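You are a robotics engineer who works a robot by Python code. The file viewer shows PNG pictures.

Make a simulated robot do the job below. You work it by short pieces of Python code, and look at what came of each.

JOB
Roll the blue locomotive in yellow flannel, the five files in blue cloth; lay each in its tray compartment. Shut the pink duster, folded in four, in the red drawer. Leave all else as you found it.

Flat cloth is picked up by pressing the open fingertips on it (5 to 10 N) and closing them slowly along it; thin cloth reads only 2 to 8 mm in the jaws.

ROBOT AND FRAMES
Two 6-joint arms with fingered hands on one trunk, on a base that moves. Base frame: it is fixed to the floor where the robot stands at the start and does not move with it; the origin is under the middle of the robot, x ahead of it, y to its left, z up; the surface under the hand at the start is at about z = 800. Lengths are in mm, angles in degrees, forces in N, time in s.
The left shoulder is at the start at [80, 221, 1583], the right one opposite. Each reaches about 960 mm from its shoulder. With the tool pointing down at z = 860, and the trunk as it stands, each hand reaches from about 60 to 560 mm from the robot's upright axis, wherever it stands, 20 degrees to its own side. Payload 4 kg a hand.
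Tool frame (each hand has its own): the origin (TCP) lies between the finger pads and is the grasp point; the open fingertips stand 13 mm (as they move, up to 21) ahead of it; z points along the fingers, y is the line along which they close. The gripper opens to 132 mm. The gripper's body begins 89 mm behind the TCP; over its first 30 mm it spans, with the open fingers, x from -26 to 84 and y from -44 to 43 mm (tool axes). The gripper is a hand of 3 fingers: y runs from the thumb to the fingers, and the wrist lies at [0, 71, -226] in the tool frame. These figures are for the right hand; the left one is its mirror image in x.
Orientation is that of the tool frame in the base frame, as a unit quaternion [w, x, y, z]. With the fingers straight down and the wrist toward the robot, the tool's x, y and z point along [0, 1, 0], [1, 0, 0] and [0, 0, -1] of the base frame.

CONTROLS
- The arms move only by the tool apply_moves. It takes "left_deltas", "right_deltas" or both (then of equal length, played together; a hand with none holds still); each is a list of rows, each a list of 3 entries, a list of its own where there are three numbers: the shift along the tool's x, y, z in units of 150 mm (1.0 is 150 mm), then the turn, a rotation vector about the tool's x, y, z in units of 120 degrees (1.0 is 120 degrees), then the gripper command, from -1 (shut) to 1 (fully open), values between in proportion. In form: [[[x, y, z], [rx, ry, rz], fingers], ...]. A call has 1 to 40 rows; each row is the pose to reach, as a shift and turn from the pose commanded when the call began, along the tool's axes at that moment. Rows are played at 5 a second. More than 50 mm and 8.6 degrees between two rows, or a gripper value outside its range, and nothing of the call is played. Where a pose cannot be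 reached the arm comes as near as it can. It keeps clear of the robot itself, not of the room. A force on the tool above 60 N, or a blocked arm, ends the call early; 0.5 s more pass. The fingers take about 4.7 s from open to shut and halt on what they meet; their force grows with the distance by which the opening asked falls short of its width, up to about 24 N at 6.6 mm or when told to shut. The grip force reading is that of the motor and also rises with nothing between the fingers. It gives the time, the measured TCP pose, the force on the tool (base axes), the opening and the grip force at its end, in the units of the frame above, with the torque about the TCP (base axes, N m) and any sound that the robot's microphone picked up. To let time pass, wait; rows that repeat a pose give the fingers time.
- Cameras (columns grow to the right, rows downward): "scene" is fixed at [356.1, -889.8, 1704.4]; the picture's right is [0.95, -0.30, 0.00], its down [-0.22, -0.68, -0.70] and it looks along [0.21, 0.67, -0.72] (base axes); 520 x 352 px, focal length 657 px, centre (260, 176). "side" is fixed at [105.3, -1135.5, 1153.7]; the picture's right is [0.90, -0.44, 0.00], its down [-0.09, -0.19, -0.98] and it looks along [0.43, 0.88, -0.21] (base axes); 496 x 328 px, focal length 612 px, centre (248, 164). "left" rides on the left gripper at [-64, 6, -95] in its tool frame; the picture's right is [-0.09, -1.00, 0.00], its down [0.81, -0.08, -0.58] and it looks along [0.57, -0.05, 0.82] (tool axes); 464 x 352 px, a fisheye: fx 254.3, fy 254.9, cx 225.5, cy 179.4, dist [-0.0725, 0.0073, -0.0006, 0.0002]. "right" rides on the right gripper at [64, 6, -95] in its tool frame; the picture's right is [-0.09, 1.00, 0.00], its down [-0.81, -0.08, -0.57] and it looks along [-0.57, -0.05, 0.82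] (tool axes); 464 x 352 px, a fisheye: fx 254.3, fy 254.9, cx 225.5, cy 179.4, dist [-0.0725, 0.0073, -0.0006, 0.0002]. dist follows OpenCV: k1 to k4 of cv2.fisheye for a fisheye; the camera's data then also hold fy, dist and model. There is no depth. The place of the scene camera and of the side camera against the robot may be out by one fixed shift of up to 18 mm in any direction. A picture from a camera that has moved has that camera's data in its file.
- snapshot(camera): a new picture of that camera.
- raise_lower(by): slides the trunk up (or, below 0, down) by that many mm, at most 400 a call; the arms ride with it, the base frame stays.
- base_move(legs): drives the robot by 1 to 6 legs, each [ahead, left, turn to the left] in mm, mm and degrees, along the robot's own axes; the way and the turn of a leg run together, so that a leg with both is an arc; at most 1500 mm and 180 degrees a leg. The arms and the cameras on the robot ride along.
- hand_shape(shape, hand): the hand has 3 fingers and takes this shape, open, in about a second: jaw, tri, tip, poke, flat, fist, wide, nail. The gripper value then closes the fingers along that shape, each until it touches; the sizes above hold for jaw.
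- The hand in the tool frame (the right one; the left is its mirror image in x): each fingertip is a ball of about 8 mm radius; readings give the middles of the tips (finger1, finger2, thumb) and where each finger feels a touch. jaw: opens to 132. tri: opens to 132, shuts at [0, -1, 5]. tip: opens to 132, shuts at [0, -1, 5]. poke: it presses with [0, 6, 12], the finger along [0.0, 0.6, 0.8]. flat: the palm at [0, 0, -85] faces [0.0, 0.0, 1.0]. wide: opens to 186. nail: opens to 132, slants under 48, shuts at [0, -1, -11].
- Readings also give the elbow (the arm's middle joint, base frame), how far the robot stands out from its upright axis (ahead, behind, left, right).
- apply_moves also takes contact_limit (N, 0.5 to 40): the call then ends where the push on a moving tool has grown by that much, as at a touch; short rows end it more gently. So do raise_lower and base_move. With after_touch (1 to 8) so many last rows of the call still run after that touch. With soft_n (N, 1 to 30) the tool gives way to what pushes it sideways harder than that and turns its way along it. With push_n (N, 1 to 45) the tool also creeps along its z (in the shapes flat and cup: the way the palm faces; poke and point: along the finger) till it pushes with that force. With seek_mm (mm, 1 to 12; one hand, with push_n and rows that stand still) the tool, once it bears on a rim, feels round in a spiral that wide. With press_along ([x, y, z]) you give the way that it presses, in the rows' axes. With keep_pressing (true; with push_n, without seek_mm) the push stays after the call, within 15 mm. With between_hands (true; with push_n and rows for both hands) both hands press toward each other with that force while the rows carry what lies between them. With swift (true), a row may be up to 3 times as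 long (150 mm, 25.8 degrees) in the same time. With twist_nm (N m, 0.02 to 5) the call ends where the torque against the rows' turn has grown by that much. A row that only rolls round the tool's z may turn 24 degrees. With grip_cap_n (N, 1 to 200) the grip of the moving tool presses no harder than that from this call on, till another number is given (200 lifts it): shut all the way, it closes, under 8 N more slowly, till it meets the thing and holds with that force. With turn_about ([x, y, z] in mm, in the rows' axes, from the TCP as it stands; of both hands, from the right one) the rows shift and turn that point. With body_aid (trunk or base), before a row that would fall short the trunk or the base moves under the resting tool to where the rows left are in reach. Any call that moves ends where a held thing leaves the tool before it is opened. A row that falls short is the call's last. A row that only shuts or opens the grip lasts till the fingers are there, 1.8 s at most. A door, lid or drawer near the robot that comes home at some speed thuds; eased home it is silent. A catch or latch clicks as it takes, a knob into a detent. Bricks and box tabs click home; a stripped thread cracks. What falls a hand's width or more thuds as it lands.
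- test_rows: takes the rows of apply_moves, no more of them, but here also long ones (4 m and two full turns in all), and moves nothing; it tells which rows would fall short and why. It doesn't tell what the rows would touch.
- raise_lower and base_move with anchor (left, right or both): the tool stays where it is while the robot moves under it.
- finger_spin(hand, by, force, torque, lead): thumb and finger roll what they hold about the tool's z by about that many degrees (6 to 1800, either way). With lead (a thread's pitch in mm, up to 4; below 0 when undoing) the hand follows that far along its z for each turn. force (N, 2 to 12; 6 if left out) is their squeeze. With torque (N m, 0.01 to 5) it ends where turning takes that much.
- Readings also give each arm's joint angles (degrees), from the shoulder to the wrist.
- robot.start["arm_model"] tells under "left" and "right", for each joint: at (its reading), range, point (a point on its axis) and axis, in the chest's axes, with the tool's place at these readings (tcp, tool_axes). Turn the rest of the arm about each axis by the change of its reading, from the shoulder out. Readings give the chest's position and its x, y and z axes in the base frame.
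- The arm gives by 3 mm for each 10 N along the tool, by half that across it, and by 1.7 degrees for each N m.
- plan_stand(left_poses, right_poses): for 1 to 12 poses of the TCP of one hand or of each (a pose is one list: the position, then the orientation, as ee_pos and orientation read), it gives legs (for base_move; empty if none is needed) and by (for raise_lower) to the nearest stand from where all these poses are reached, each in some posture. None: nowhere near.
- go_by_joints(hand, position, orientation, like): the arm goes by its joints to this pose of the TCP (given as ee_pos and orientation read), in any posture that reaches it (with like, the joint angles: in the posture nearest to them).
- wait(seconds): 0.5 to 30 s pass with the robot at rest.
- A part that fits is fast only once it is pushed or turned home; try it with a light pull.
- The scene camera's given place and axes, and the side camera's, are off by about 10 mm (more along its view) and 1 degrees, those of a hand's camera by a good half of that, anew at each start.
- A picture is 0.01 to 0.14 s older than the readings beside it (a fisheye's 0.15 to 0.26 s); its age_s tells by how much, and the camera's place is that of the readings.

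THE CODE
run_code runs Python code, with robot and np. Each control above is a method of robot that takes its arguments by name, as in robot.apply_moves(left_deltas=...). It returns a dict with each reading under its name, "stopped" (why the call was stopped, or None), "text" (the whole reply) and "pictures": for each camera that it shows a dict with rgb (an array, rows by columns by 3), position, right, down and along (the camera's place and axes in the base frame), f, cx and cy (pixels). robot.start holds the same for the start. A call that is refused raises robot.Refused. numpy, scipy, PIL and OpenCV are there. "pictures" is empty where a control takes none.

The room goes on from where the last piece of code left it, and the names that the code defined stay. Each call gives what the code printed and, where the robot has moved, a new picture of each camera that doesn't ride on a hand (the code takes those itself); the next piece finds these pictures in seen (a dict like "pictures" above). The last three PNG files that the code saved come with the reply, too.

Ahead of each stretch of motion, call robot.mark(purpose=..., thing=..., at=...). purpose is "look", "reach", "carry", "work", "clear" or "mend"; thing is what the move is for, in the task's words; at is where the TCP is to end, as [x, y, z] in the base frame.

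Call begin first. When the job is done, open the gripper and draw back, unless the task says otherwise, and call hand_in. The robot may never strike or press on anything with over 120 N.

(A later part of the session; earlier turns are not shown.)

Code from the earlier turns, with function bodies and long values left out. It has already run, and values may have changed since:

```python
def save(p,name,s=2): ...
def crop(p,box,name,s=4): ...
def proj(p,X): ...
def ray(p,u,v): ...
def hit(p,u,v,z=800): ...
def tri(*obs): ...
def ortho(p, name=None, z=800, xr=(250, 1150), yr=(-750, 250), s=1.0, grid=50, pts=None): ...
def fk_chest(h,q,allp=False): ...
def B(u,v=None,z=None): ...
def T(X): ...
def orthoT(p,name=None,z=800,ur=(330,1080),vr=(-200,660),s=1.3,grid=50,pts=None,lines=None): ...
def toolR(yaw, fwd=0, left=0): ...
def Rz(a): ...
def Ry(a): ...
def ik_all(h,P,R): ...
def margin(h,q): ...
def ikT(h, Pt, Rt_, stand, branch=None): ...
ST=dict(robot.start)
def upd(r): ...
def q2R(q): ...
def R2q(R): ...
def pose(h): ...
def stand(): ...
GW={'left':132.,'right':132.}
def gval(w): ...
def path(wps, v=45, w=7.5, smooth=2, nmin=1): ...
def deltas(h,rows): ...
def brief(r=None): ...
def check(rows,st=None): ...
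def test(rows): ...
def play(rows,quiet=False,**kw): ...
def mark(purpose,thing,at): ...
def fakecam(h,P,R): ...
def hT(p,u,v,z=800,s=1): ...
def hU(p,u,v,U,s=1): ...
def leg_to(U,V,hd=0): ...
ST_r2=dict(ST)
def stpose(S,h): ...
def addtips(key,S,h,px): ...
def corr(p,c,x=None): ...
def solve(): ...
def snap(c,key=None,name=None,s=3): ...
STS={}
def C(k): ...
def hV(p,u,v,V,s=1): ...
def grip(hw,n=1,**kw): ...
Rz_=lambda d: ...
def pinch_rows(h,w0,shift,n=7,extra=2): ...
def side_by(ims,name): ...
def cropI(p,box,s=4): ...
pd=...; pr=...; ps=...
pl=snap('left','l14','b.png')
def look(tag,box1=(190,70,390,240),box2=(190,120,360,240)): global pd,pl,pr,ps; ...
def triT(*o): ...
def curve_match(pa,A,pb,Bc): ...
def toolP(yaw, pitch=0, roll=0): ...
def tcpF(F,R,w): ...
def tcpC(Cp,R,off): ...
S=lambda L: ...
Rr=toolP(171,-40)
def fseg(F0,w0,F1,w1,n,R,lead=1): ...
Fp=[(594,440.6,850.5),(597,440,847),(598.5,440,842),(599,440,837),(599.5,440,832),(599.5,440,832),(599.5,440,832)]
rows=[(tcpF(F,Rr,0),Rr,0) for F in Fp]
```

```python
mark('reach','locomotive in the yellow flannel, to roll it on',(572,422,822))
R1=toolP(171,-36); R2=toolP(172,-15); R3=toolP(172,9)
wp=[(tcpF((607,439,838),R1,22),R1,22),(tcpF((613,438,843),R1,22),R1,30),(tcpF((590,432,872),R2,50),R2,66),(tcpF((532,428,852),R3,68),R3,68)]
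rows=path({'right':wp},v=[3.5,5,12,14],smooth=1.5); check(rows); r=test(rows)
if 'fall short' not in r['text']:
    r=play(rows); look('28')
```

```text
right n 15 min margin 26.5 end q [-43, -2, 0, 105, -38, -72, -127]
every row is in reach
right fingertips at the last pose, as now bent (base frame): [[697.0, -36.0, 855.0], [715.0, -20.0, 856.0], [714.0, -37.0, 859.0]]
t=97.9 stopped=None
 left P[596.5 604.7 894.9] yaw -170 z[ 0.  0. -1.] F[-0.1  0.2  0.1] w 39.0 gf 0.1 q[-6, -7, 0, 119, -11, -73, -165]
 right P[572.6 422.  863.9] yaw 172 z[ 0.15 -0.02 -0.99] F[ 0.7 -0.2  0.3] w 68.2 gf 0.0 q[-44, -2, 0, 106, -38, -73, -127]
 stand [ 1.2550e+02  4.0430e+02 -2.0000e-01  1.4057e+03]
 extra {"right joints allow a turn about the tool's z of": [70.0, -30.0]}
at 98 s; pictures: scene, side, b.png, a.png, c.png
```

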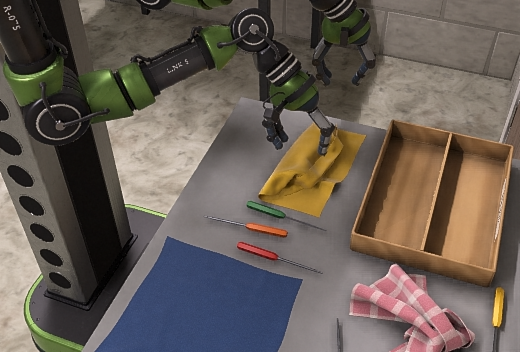

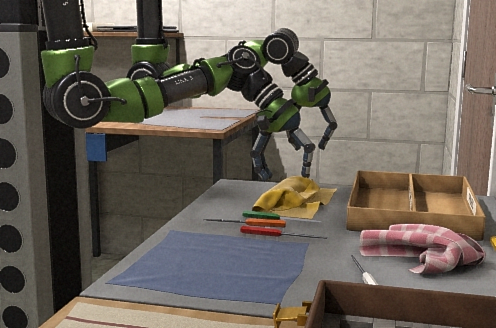

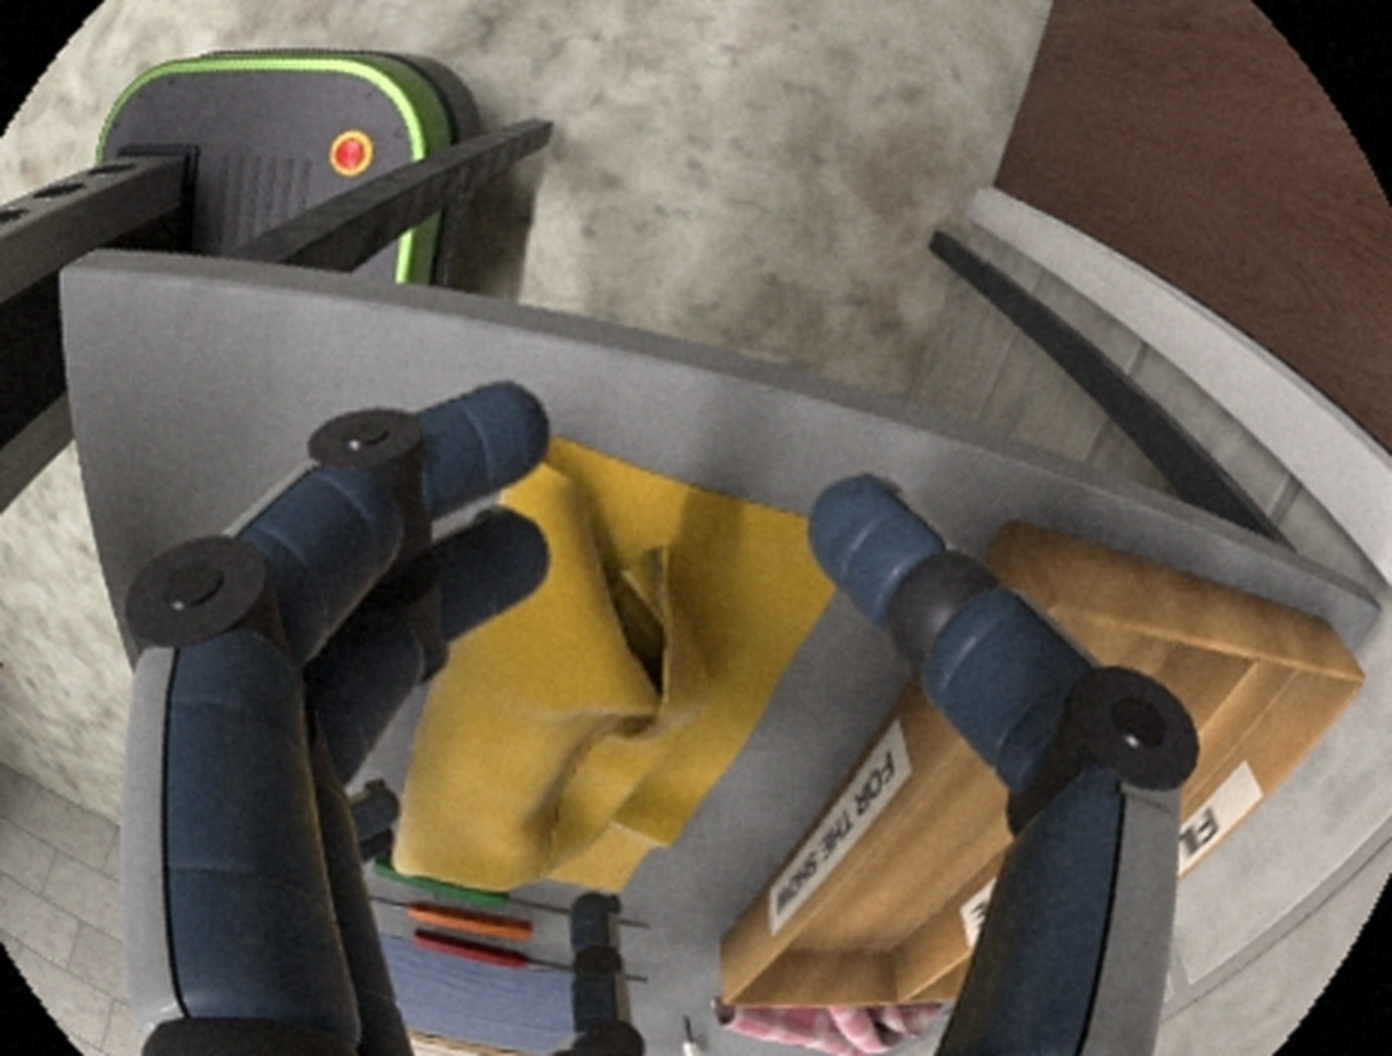

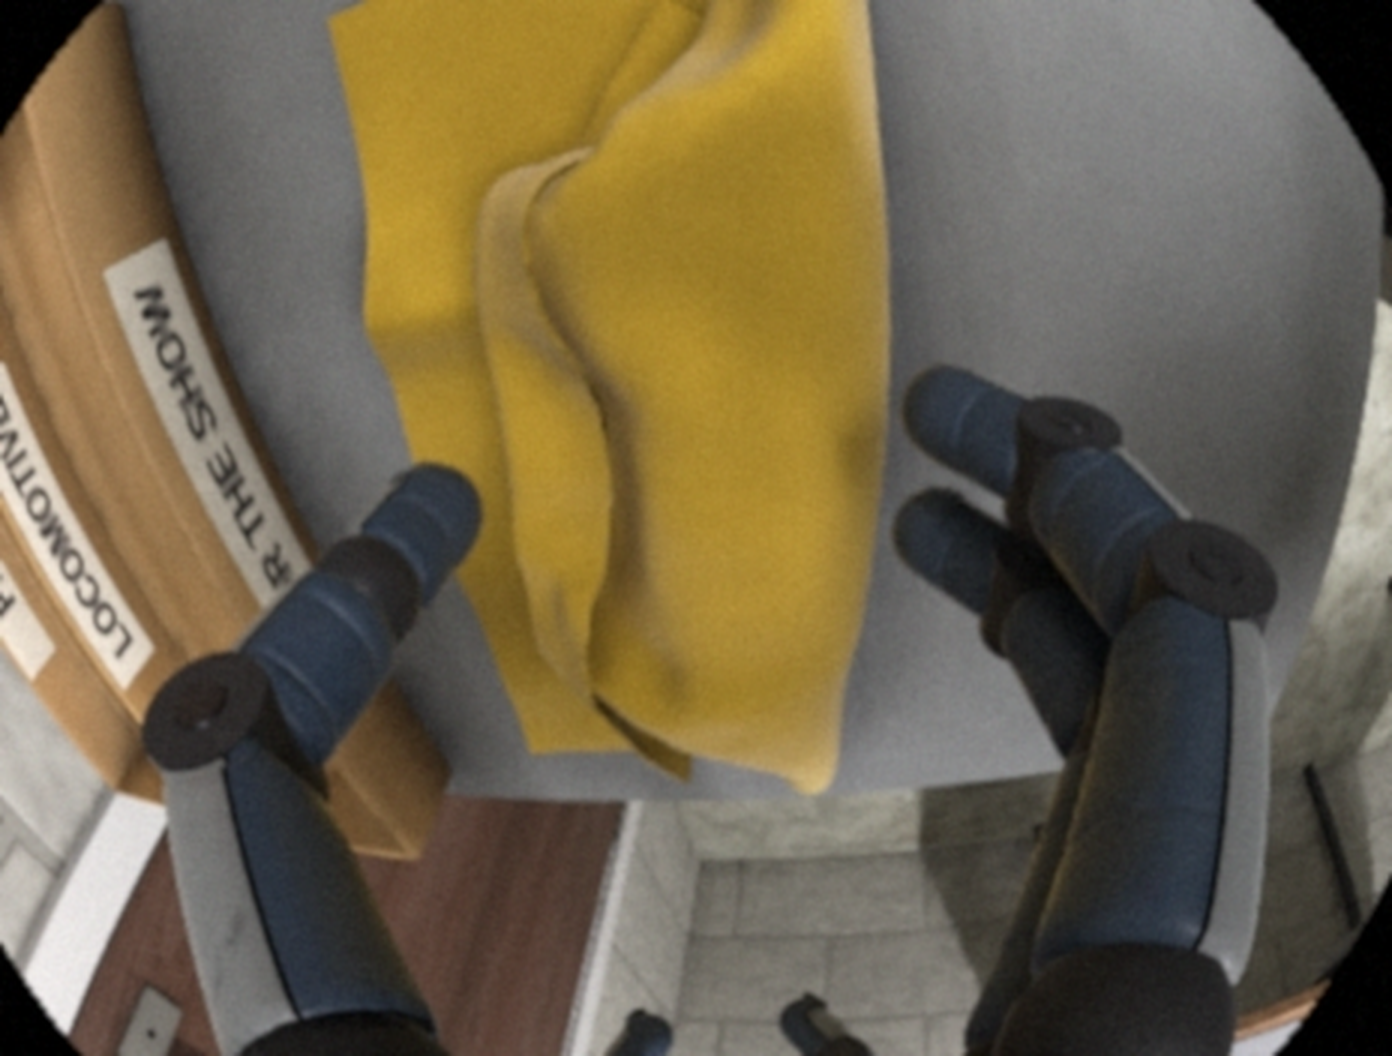

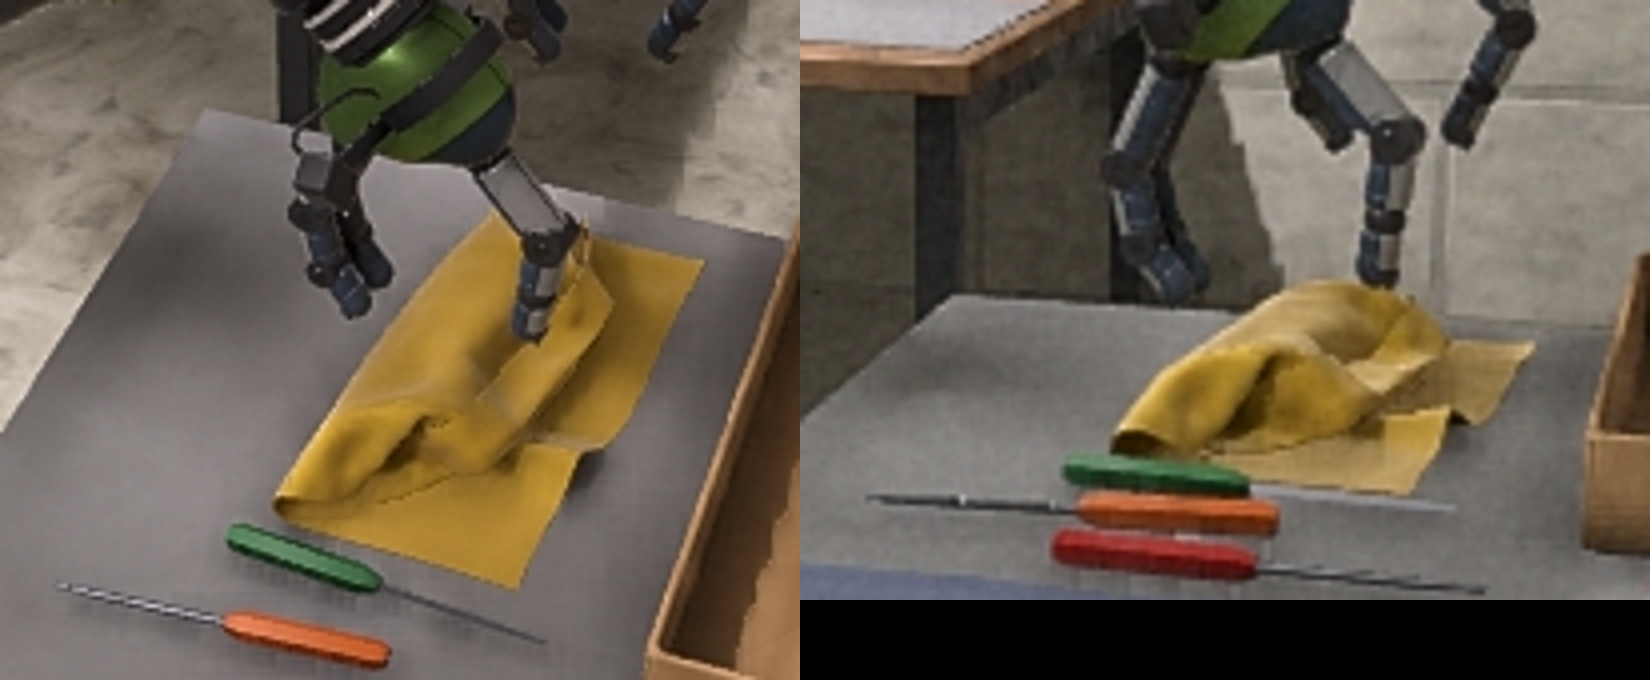

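```python
def toolpt(key,u,v,x):
    p=C(key); S_=STS.get(key) or {'r0':robot.start,'r2':ST_r2}.get(key); P,R=stpose(S_,'right')
    o=R.T@(p['position']-P); d=R.T@ray(p,u/3,v/3); return (o+d*(x-o[0])/d[0]).round(1)
for key,w_,th,fi in [('r0',132,[(208,712),(263,578)],[(1228,577),(1165,432)]),('r2',69,[(200,712),(362,580)],[(1214,572),(1072,427)]),('r7',34,[(260,688),(450,572)],[(1150,552),(978,417)]),('r6',20,[(288,682),(490,570)],[(1110,547),(933,415)]),('r8',4,[(332,668),(562,578)],[(1070,542),(872,417)])]:
    print(w_,[toolpt(key,u,v,9)[1:].tolist() for u,v in th],[toolpt(key,u,v,21)[1:].tolist() for u,v in fi])
print('tray',[hT(ps,u,v,844.5).tolist() for u,v in [(393,121),(514,147),(351.5,232.5),(496,272)]])
side_by([orthoT(ps,z=844.5,ur=(480,980),vr=(230,600),s=1.8,grid=20),orthoT(pr,z=830,ur=(480,720),vr=(290,590),s=2.3,grid=20)],'a.png')
```

```text
132 [[-57.9, -49.3], [-61.7, -22.5]] [[56.2, -51.5], [66.1, -21.2]]
69 [[-59.3, -49.2], [-43.3, -24.3]] [[55.3, -50.3], [51.6, -19.0]]
34 [[-50.6, -45.1], [-29.9, -24.4]] [[48.3, -46.3], [38.6, -16.0]]
20 [[-46.9, -43.6], [-24.5, -24.1]] [[44.0, -44.5], [32.9, -14.4]]
4 [[-41.1, -41.7], [-14.7, -27.2]] [[39.5, -43.4], [24.6, -14.7]]
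tray [[716.2, 568.9, 844.5], [946.8, 570.9, 844.5], [713.6, 263.6, 844.5], [948.4, 262.4, 844.5]]
at 98 s; pictures: a.png
```

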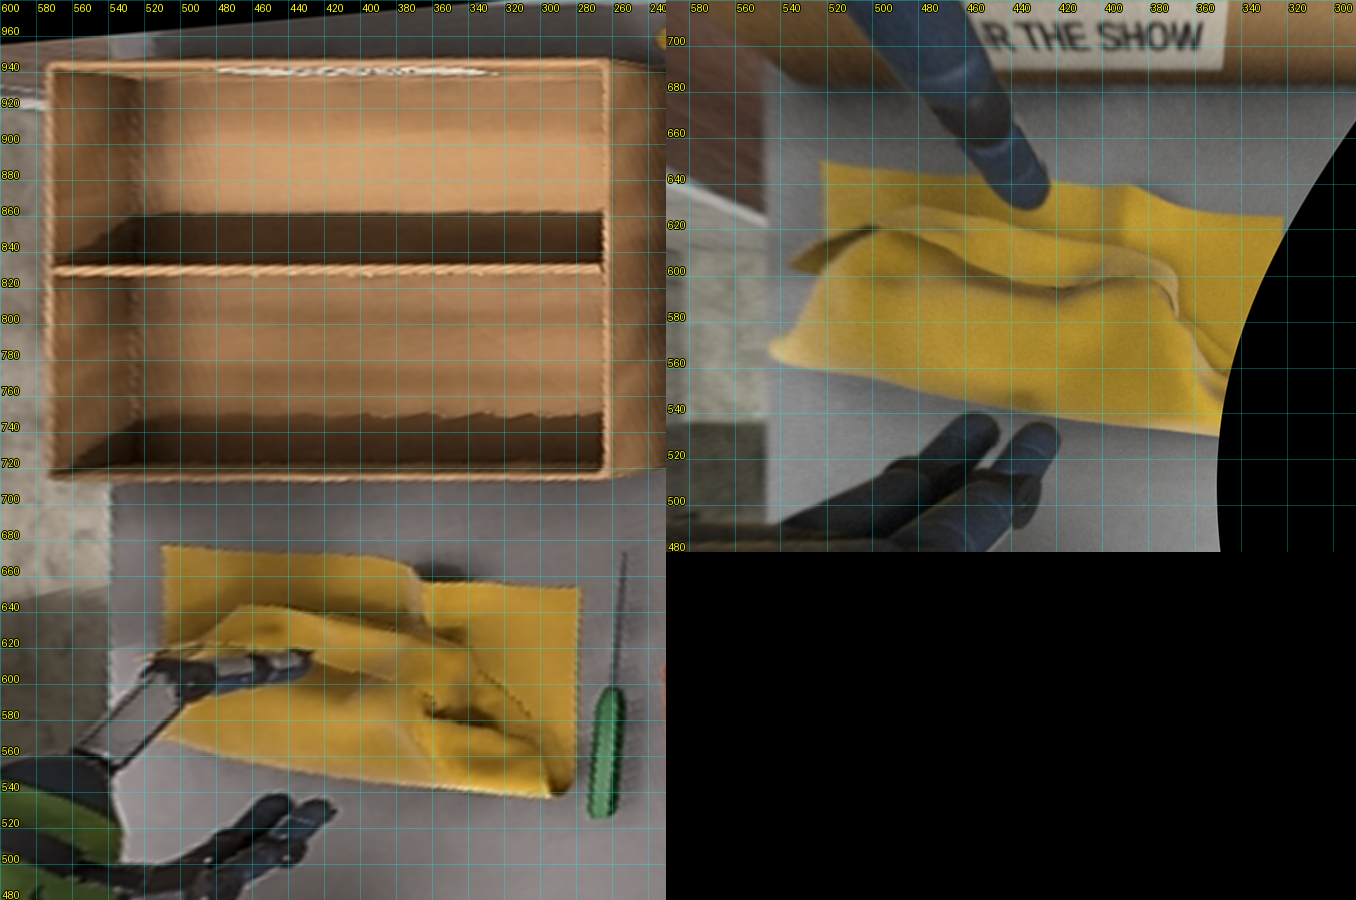

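```python
look('s0')
print(pose('right'),pose('left'),stand(),GW)
```

```text
(array([572.55218629, 421.95260869, 863.9       ]), array([[-0.14187276, -0.97819061,  0.15170778],
       [-0.9898826 ,  0.14052723, -0.01960982],
       [-0.00213694, -0.15295499, -0.98823085]])) (array([596.45519707, 604.72735004, 894.9       ]), array([[ 0.17236772, -0.98502723,  0.00327599],
       [-0.98502967, -0.17235802,  0.00304398],
       [-0.00243376, -0.00375163, -0.99999   ]])) (np.float64(125.53922245793204), np.float64(404.3055077842223), np.float64(-0.20000000000000284), np.float64(1405.7)) {'left': 40, 'right': 68}
at 98 s; pictures: b.png, a.png, c.png
```

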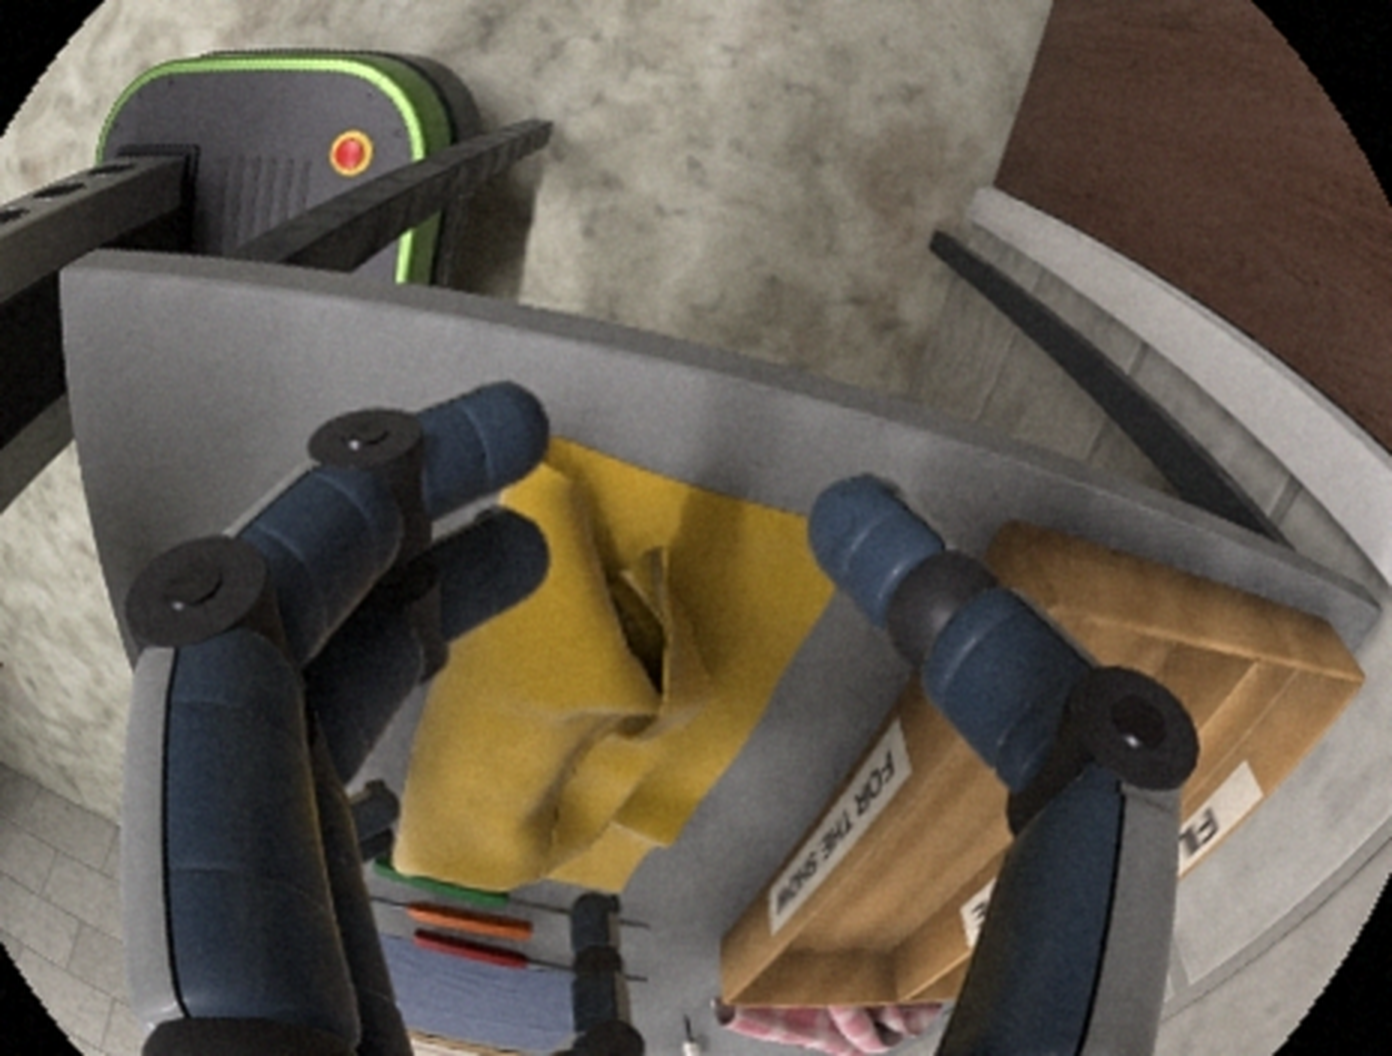

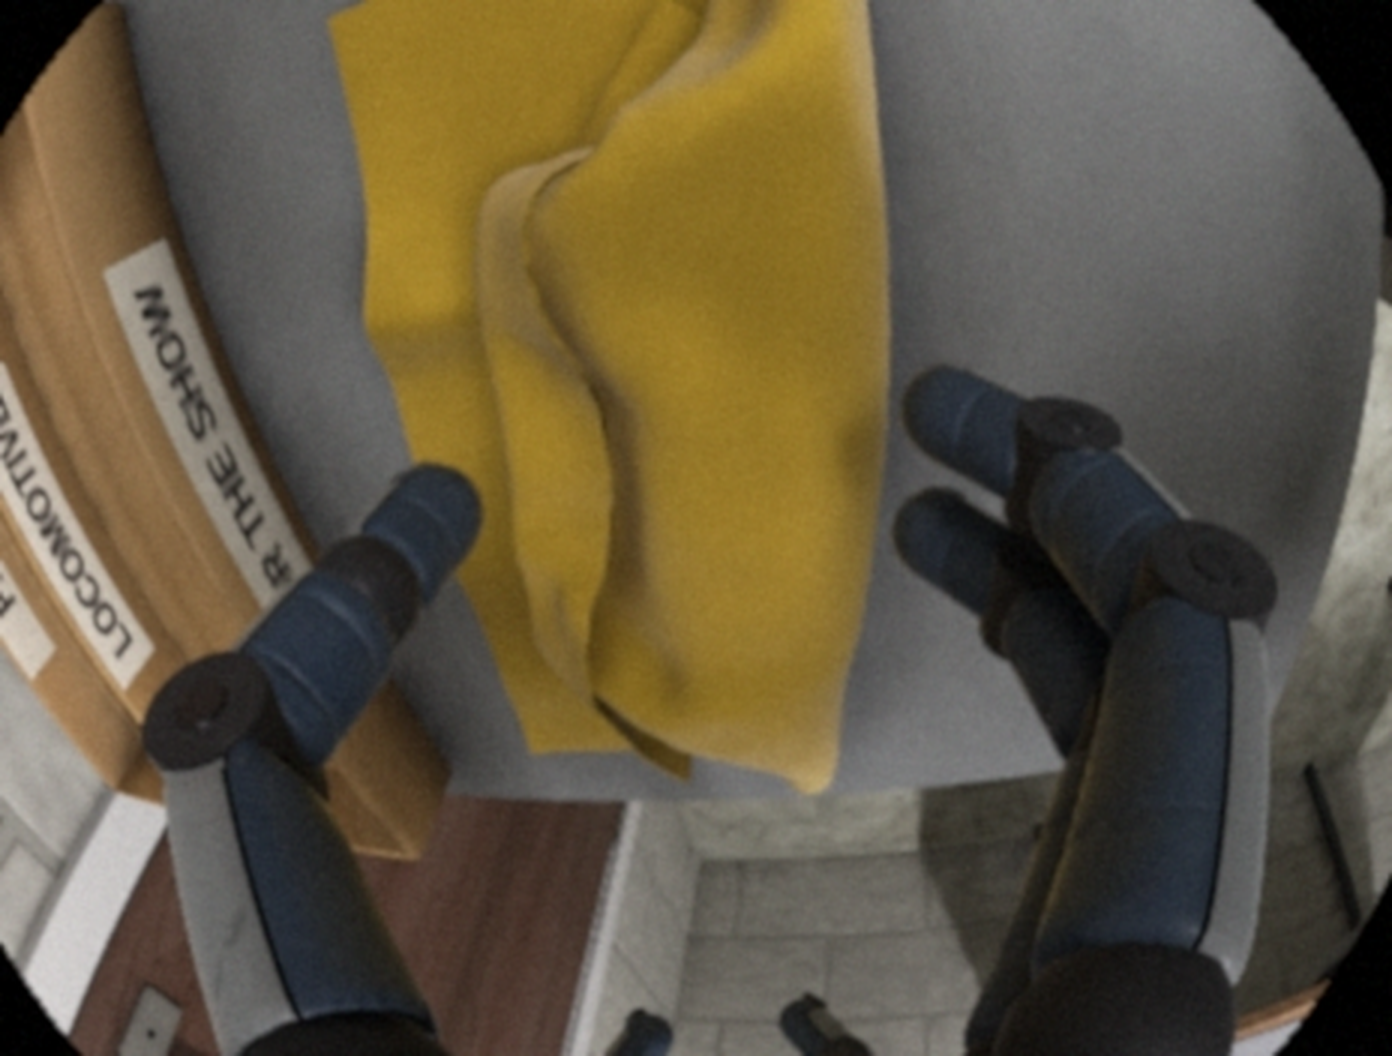

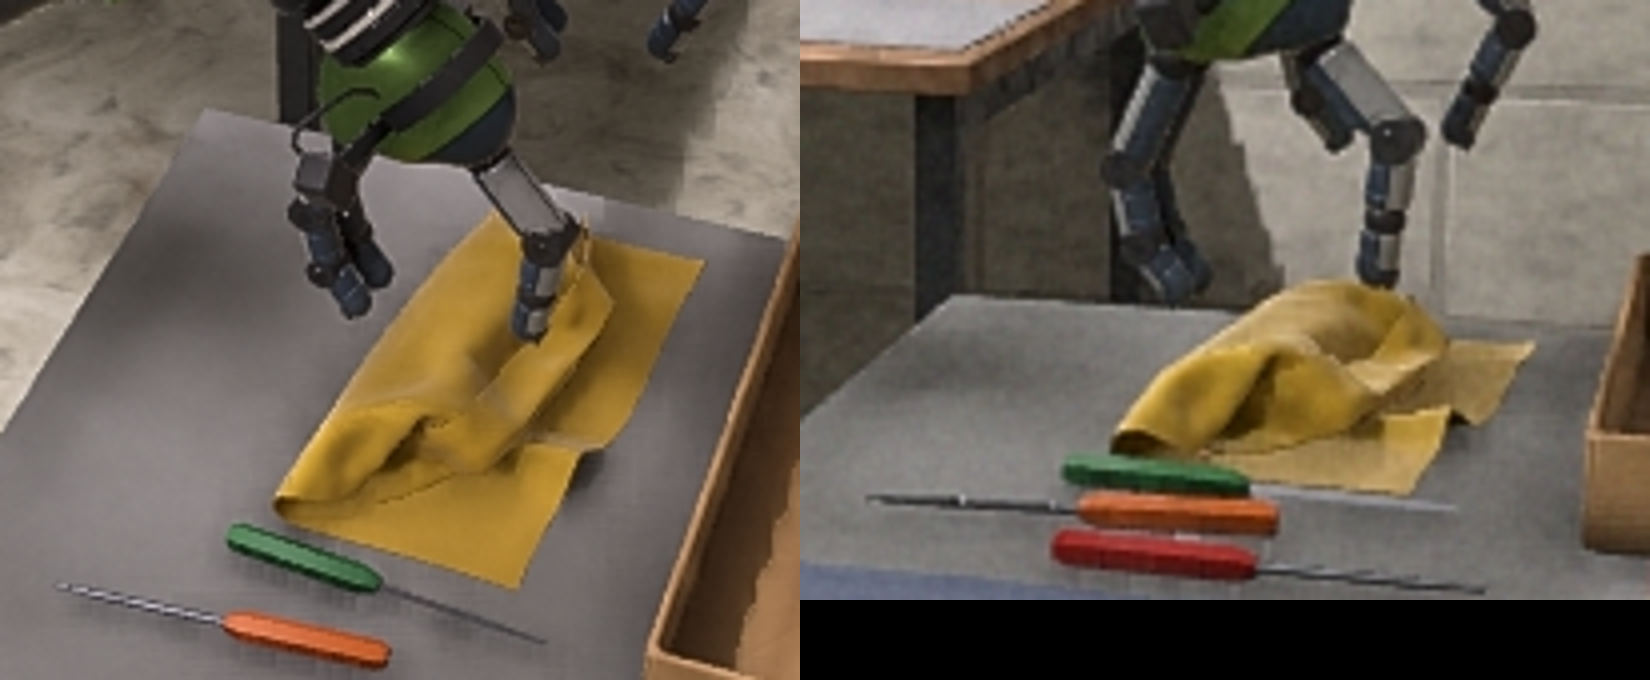

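```python
R0=toolP(172,9)
mark('reach','locomotive in yellow flannel',(570,422,822))
rows=path({'right':[((571,422,822.8),R0,68)]},v=16,smooth=1)
check(rows)
r=play(rows,contact_limit=8)
if not r['stopped']:
    rows={'right':[((570,422,822.2),R0,58),((569,422,821.6),R0,40),((569,422,821.6),R0,0),((569,422,821.6),R0,0)]}
    rows={'right':[(np.array(a,float),b,c) for a,b,c in rows['right']]}
    r=play(rows,grip_cap_n=14)
print(r['text'])
look('s1')
```

```text
right n 4 min margin 42.5 end q [-44, -2, 0, 99, -40, -67, -123]
t=100.0 stopped=None
 left P[596.2 604.7 895. ] yaw -170 z[ 0.  0. -1.] F[-0.5  0.4  0.1] w 39.0 gf 0.1 q[-6, -7, 0, 119, -11, -73, -165]
 right P[571.2 421.4 822.6] yaw 172 z[ 0.15 -0.02 -0.99] F[ 0.3 -0.2  0.4] w 68.2 gf 0.1 q[-44, -2, 0, 100, -40, -68, -122]
 stand [ 1.2540e+02  4.0420e+02 -2.0000e-01  1.4057e+03]
 extra {"right joints allow a turn about the tool's z of": [80.0, -30.0]}
t=101.1 stopped=None
 left P[596.2 604.7 895. ] yaw -170 z[ 0.  0. -1.] F[-0.2  0.4 -0.1] w 39.0 gf 0.0 q[-6, -7, 0, 119, -11, -73, -165]
 right P[568.4 422.  821.1] yaw 172 z[ 0.16 -0.03 -0.99] F[-0.  -0.8  0.4] w 44.8 gf 13.8 q[-45, -3, 0, 100, -40, -67, -122]
 stand [ 1.2520e+02  4.0420e+02 -2.0000e-01  1.4057e+03]
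 extra {'left_mean force': [0.01, 0.35, -0.03], 'right_mean force': [-0.39, -0.24, 0.49], 'right_touch': [None, [-11.7, 22.4, 6.0], None], "right joints allow a turn about the tool's z of": [80.0, -30.0]}
time: 101.1
left_ee_pos: [843.9, 94.7, 895.0]
left_orientation: [0.002, -0.507, 0.862, -0.001]
left_wrist_force: [0.1, 0.4, -0.1]
left_mean force: [0.01, 0.35, -0.03]
left_torque: [-0.05, 0.02, -0.01]
left_gripper_width: 39.0
left_finger_force: 0.0
left_shape: jaw
left_fingertips: [[-11.8, 27.7, 6.2], [12.2, 27.7, 5.9], [0.5, -29.3, 4.3]]
left_joint angles: [-5.6, -7.3, 0.0, 119.1, -10.8, -73.0, -164.8]
left_elbow: [545.0, 363.0, 1029.0]
right_ee_pos: [707.3, -29.8, 821.1]
right_orientation: [0.028, -0.368, 0.926, -0.076]
right_wrist_force: [-0.5, -0.6, 0.4]
right_mean force: [-0.39, -0.24, 0.49]
right_torque: [0.14, 0.0, 0.04]
right_gripper_width: 44.8
right_finger_force: 13.8
right_shape: jaw
right_fingertips: [[11.6, 30.9, 5.2], [-12.1, 29.6, 4.0], [-0.2, -29.3, 3.4]]
right_touch: [-, [-11.7, 22.4, 6.0], -]
right_joint angles: [-44.7, -2.9, 0.0, 99.8, -40.5, -67.4, -122.1]
right_elbow: [291.0, 16.0, 1029.0]
right joints allow a turn about the tool's z of: [80.0, -30.0]
trunk travel left (down, up): [-658.0, 182.0]
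robot x, y, heading: [348.7, 234.6, -39.2]
stands out: [540.0, 290.0, 300.0, 320.0]
chest position: [351.7, 235.3, 1405.7]
chest axes: [[0.7738, -0.6334, -0.0014], [0.6334, 0.7738, -0.0004], [0.0013, -0.0006, 1.0]]
at 101 s; pictures: scene, side, b.png, a.png, c.png
```

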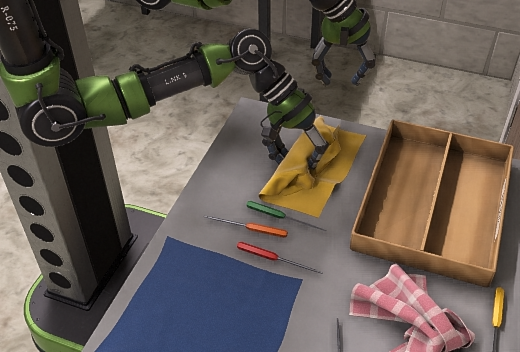

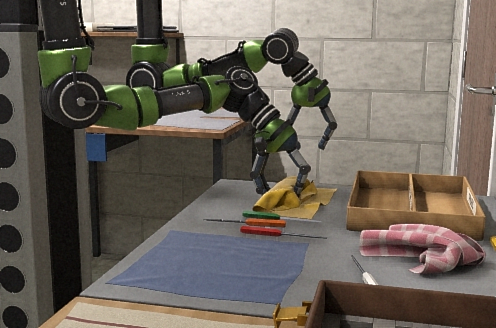

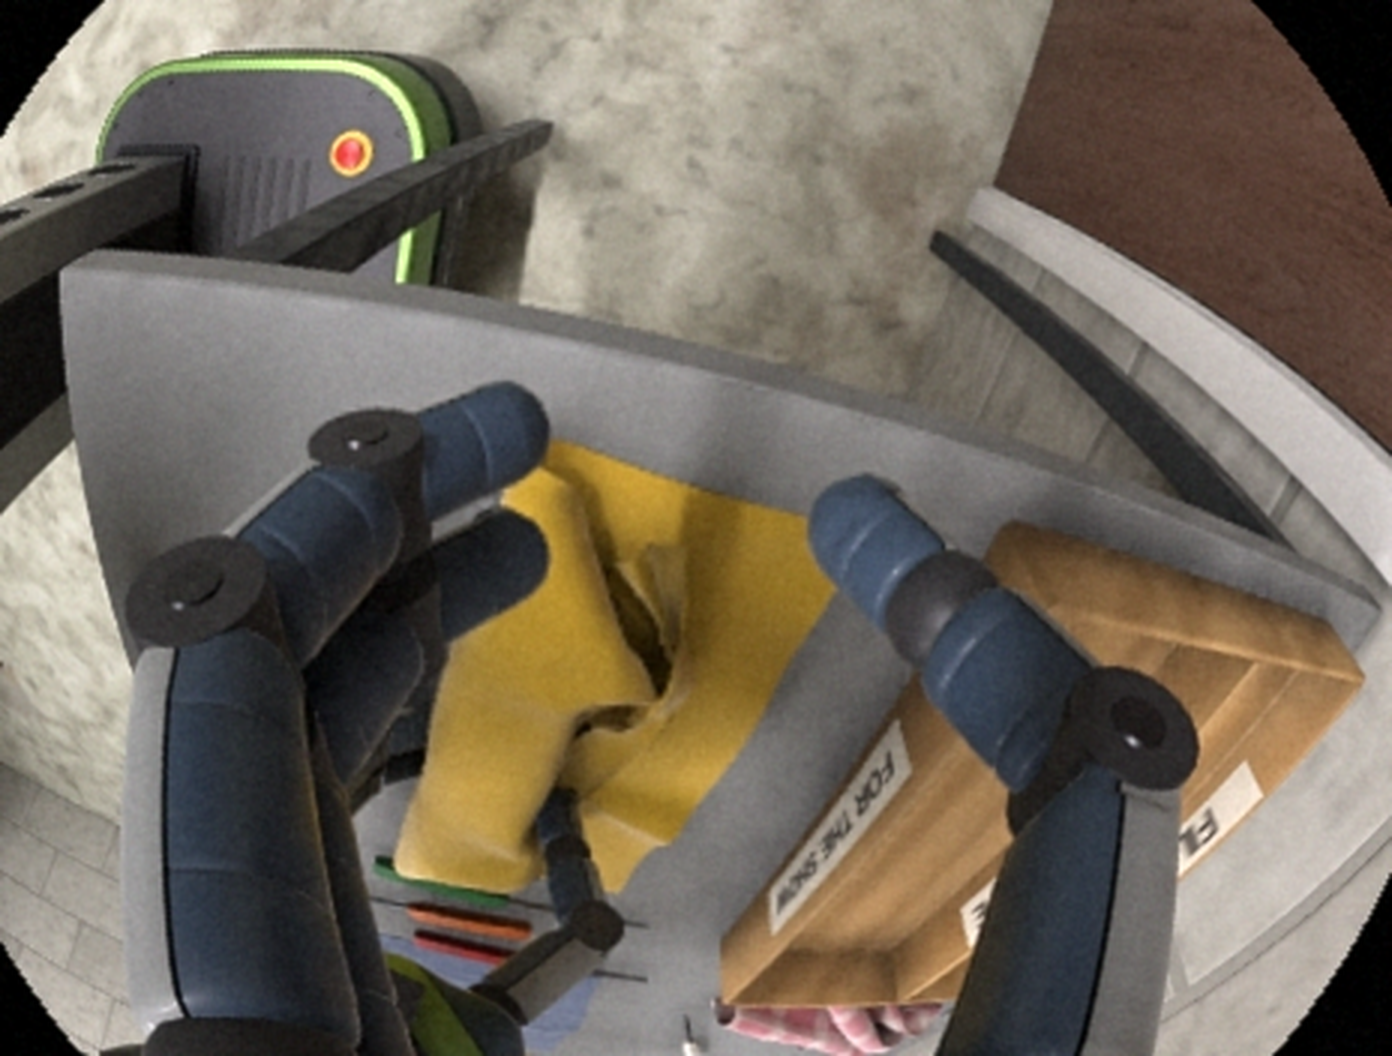

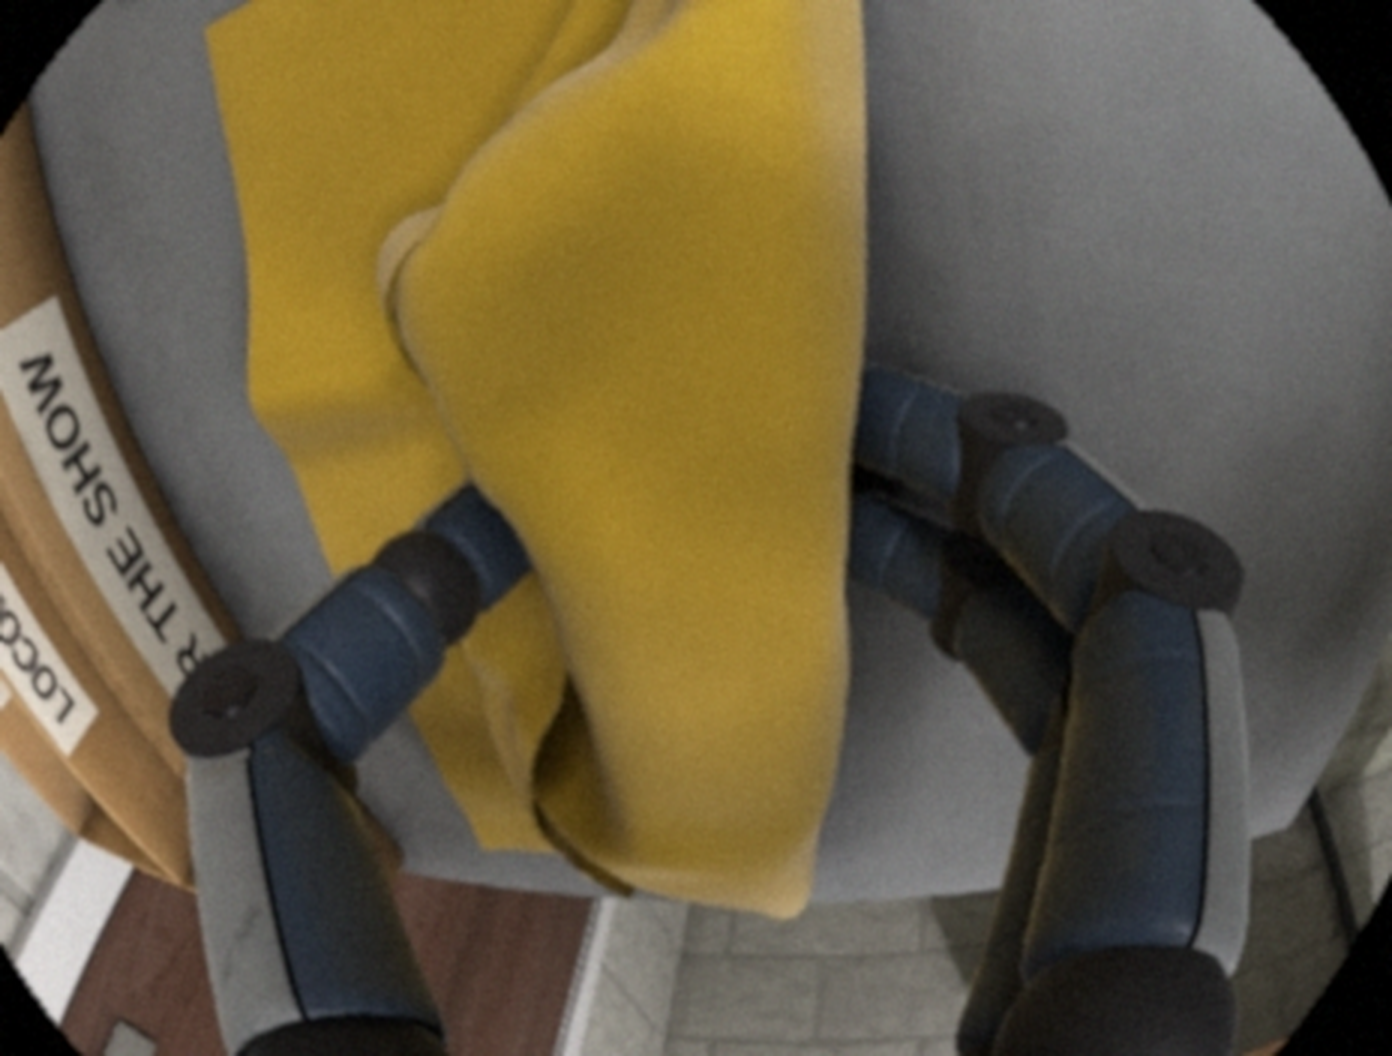

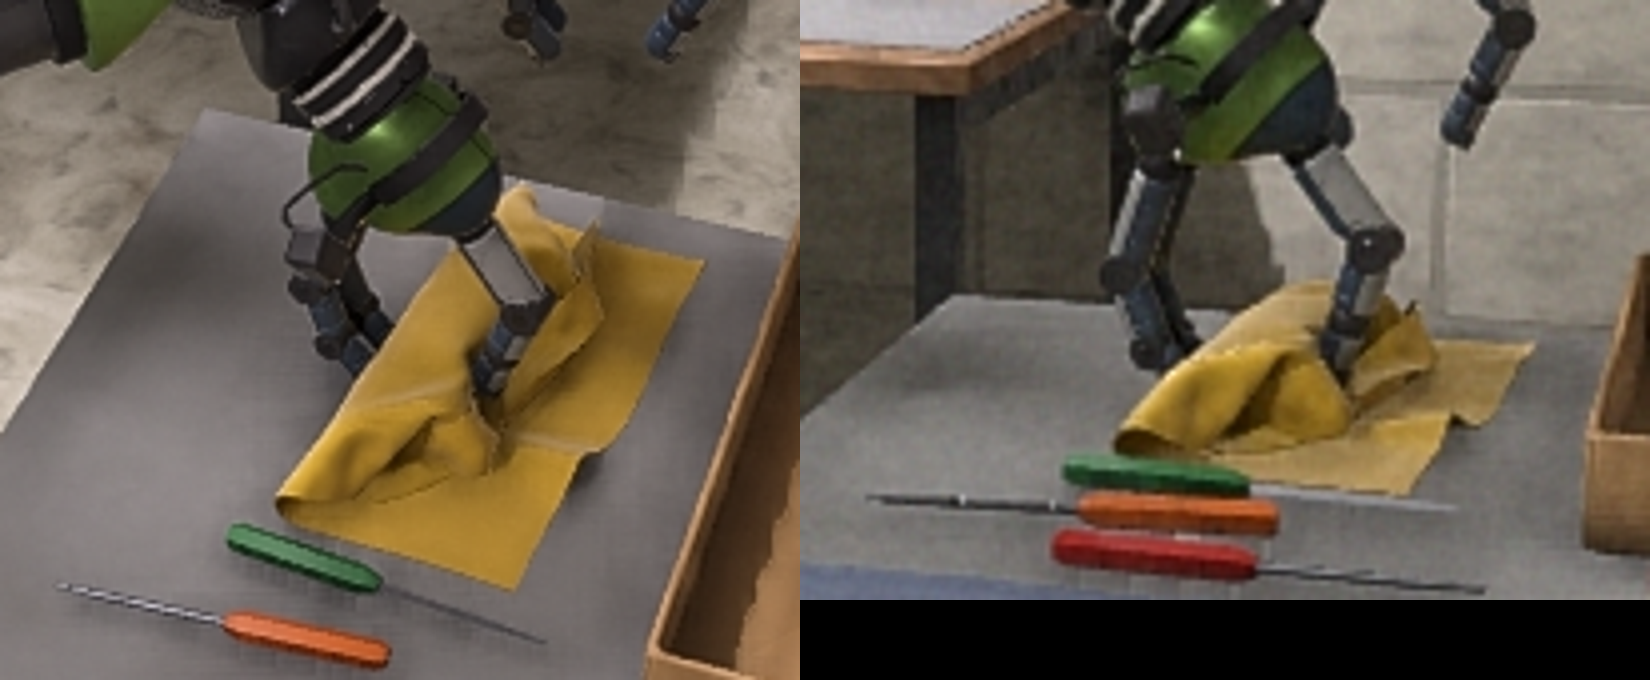

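```python
def roll_rows(P0,yaw0,p0,P1,yaw1,p1,n,zf=None,w=0):
    out=[]
    for k in range(1,n+1):
        f=k/n; f=0.5*f+0.5*(1-np.cos(np.pi*f))/2
        P=np.array(P0,float)*(1-f)+np.array(P1,float)*f; p=p0*(1-f)+p1*f
        if zf is not None: P[2]=zf(p)
        out.append((P,toolP(yaw0*(1-f)+yaw1*f,p),w))
    return out
Pr,Rr=pose('right')
def zf(p):
    th=np.radians(9-p); return max(821.3+28*np.sin(th)+19*(np.cos(th)-1)+0.5, 815-30.5*np.sin(np.radians(p))+4*np.cos(np.radians(p)))
rr=roll_rows(Pr,172,9,(565,422,838),180,-41,10,zf)
print([(a[0].round(1).tolist()) for a in rr])
RL=toolP(-178,40)
Gl=np.array([564,484,837.])
pre=Gl-RL@np.array([0,4,55])
rl=path({'left':[((545,545,900),toolP(-175,22),60),(pre,RL,60)]},v=30,nmin=10)['left']
print(len(rl),pre)
rows={'right':rr,'left':rl}
check(rows); r=test(rows)
rows2={'right':rr+[rr[-1]]*2,'left':rl+[(Gl-RL@np.array([0,4,25]),RL,60),(Gl,RL,60)]}
check(rows2); r=test(rows2)
```

```text
[[568.2, 422.0, 823.3], [567.9, 422.0, 825.2], [567.6, 422.0, 827.5], [567.2, 422.0, 829.8], [566.7, 422.0, 831.9], [566.3, 422.0, 833.6], [565.9, 422.0, 834.9], [565.5, 422.0, 835.7], [565.2, 422.0, 836.9], [565.0, 422.0, 838.0]]
10 [531.73052891 482.87312524 881.70359481]
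right n 10 min margin 19.3 end q [-28, 22, 0, 72, 0, -94, -153]
left n 10 min margin 8.2 end q [-48, -28, 0, 116, -79, -51, -96]
every row is in reach
left fingertips at the last pose, as now bent (base frame): [[710.0, 61.0, 859.0], [695.0, 42.0, 859.0], [736.0, 26.0, 897.0]]
right fingertips at the last pose, as now bent (base frame): [[677.0, -20.0, 855.0], [693.0, -2.0, 854.0], [721.0, -40.0, 817.0]]
right n 12 min margin 19.3 end q [-28, 22, 0, 72, 0, -94, -153]
left n 12 min margin 8.2 end q [-42, -23, 0, 106, -84, -44, -89]
every row is in reach
left fingertips at the last pose, as now bent (base frame): [[735.0, 42.0, 815.0], [721.0, 23.0, 815.0], [762.0, 7.0, 853.0]]
right fingertips at the last pose, as now bent (base frame): [[677.0, -20.0, 855.0], [693.0, -2.0, 854.0], [721.0, -40.0, 817.0]]
at 101 s; pictures: scene, side
```

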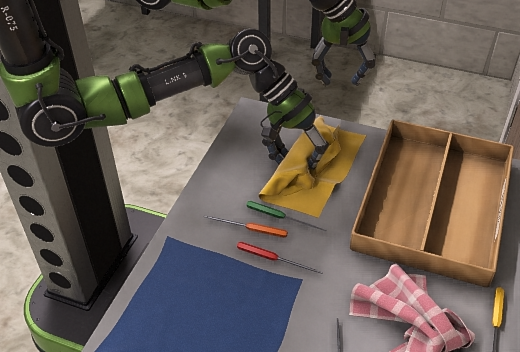

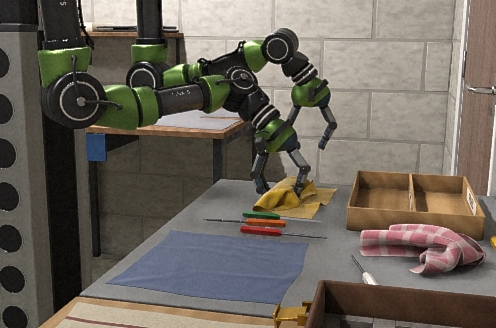

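```python
mark('work','roll the locomotive in the yellow flannel',(565,422,838))
r=play(rows)
look('s2')
```

```text
t=103.7 stopped=None
 left P[531.2 483.  881.7] yaw -178 z[ 0.64  0.02 -0.77] F[-0.9 -0.1  1.1] w 59.2 gf 0.0 q[-49, -28, 0, 117, -79, -52, -96]
 right P[565.3 422.8 838.5] yaw 180 z[-0.65  0.   -0.76] F[-0.7  0.5 -2.2] w 44.2 gf 13.9 q[-28, 21, 0, 73, 0, -95, -152]
 stand [ 1.2560e+02  4.0460e+02 -2.0000e-01  1.4057e+03]
 extra {'right_touch': [None, [-12.1, 21.9, 5.2], None], "left joints allow a turn about the tool's z of": [30.0, -130.0], "right joints allow a turn about the tool's z of": [60.0, -20.0]}
at 104 s; pictures: scene, side, b.png, a.png, c.png
```

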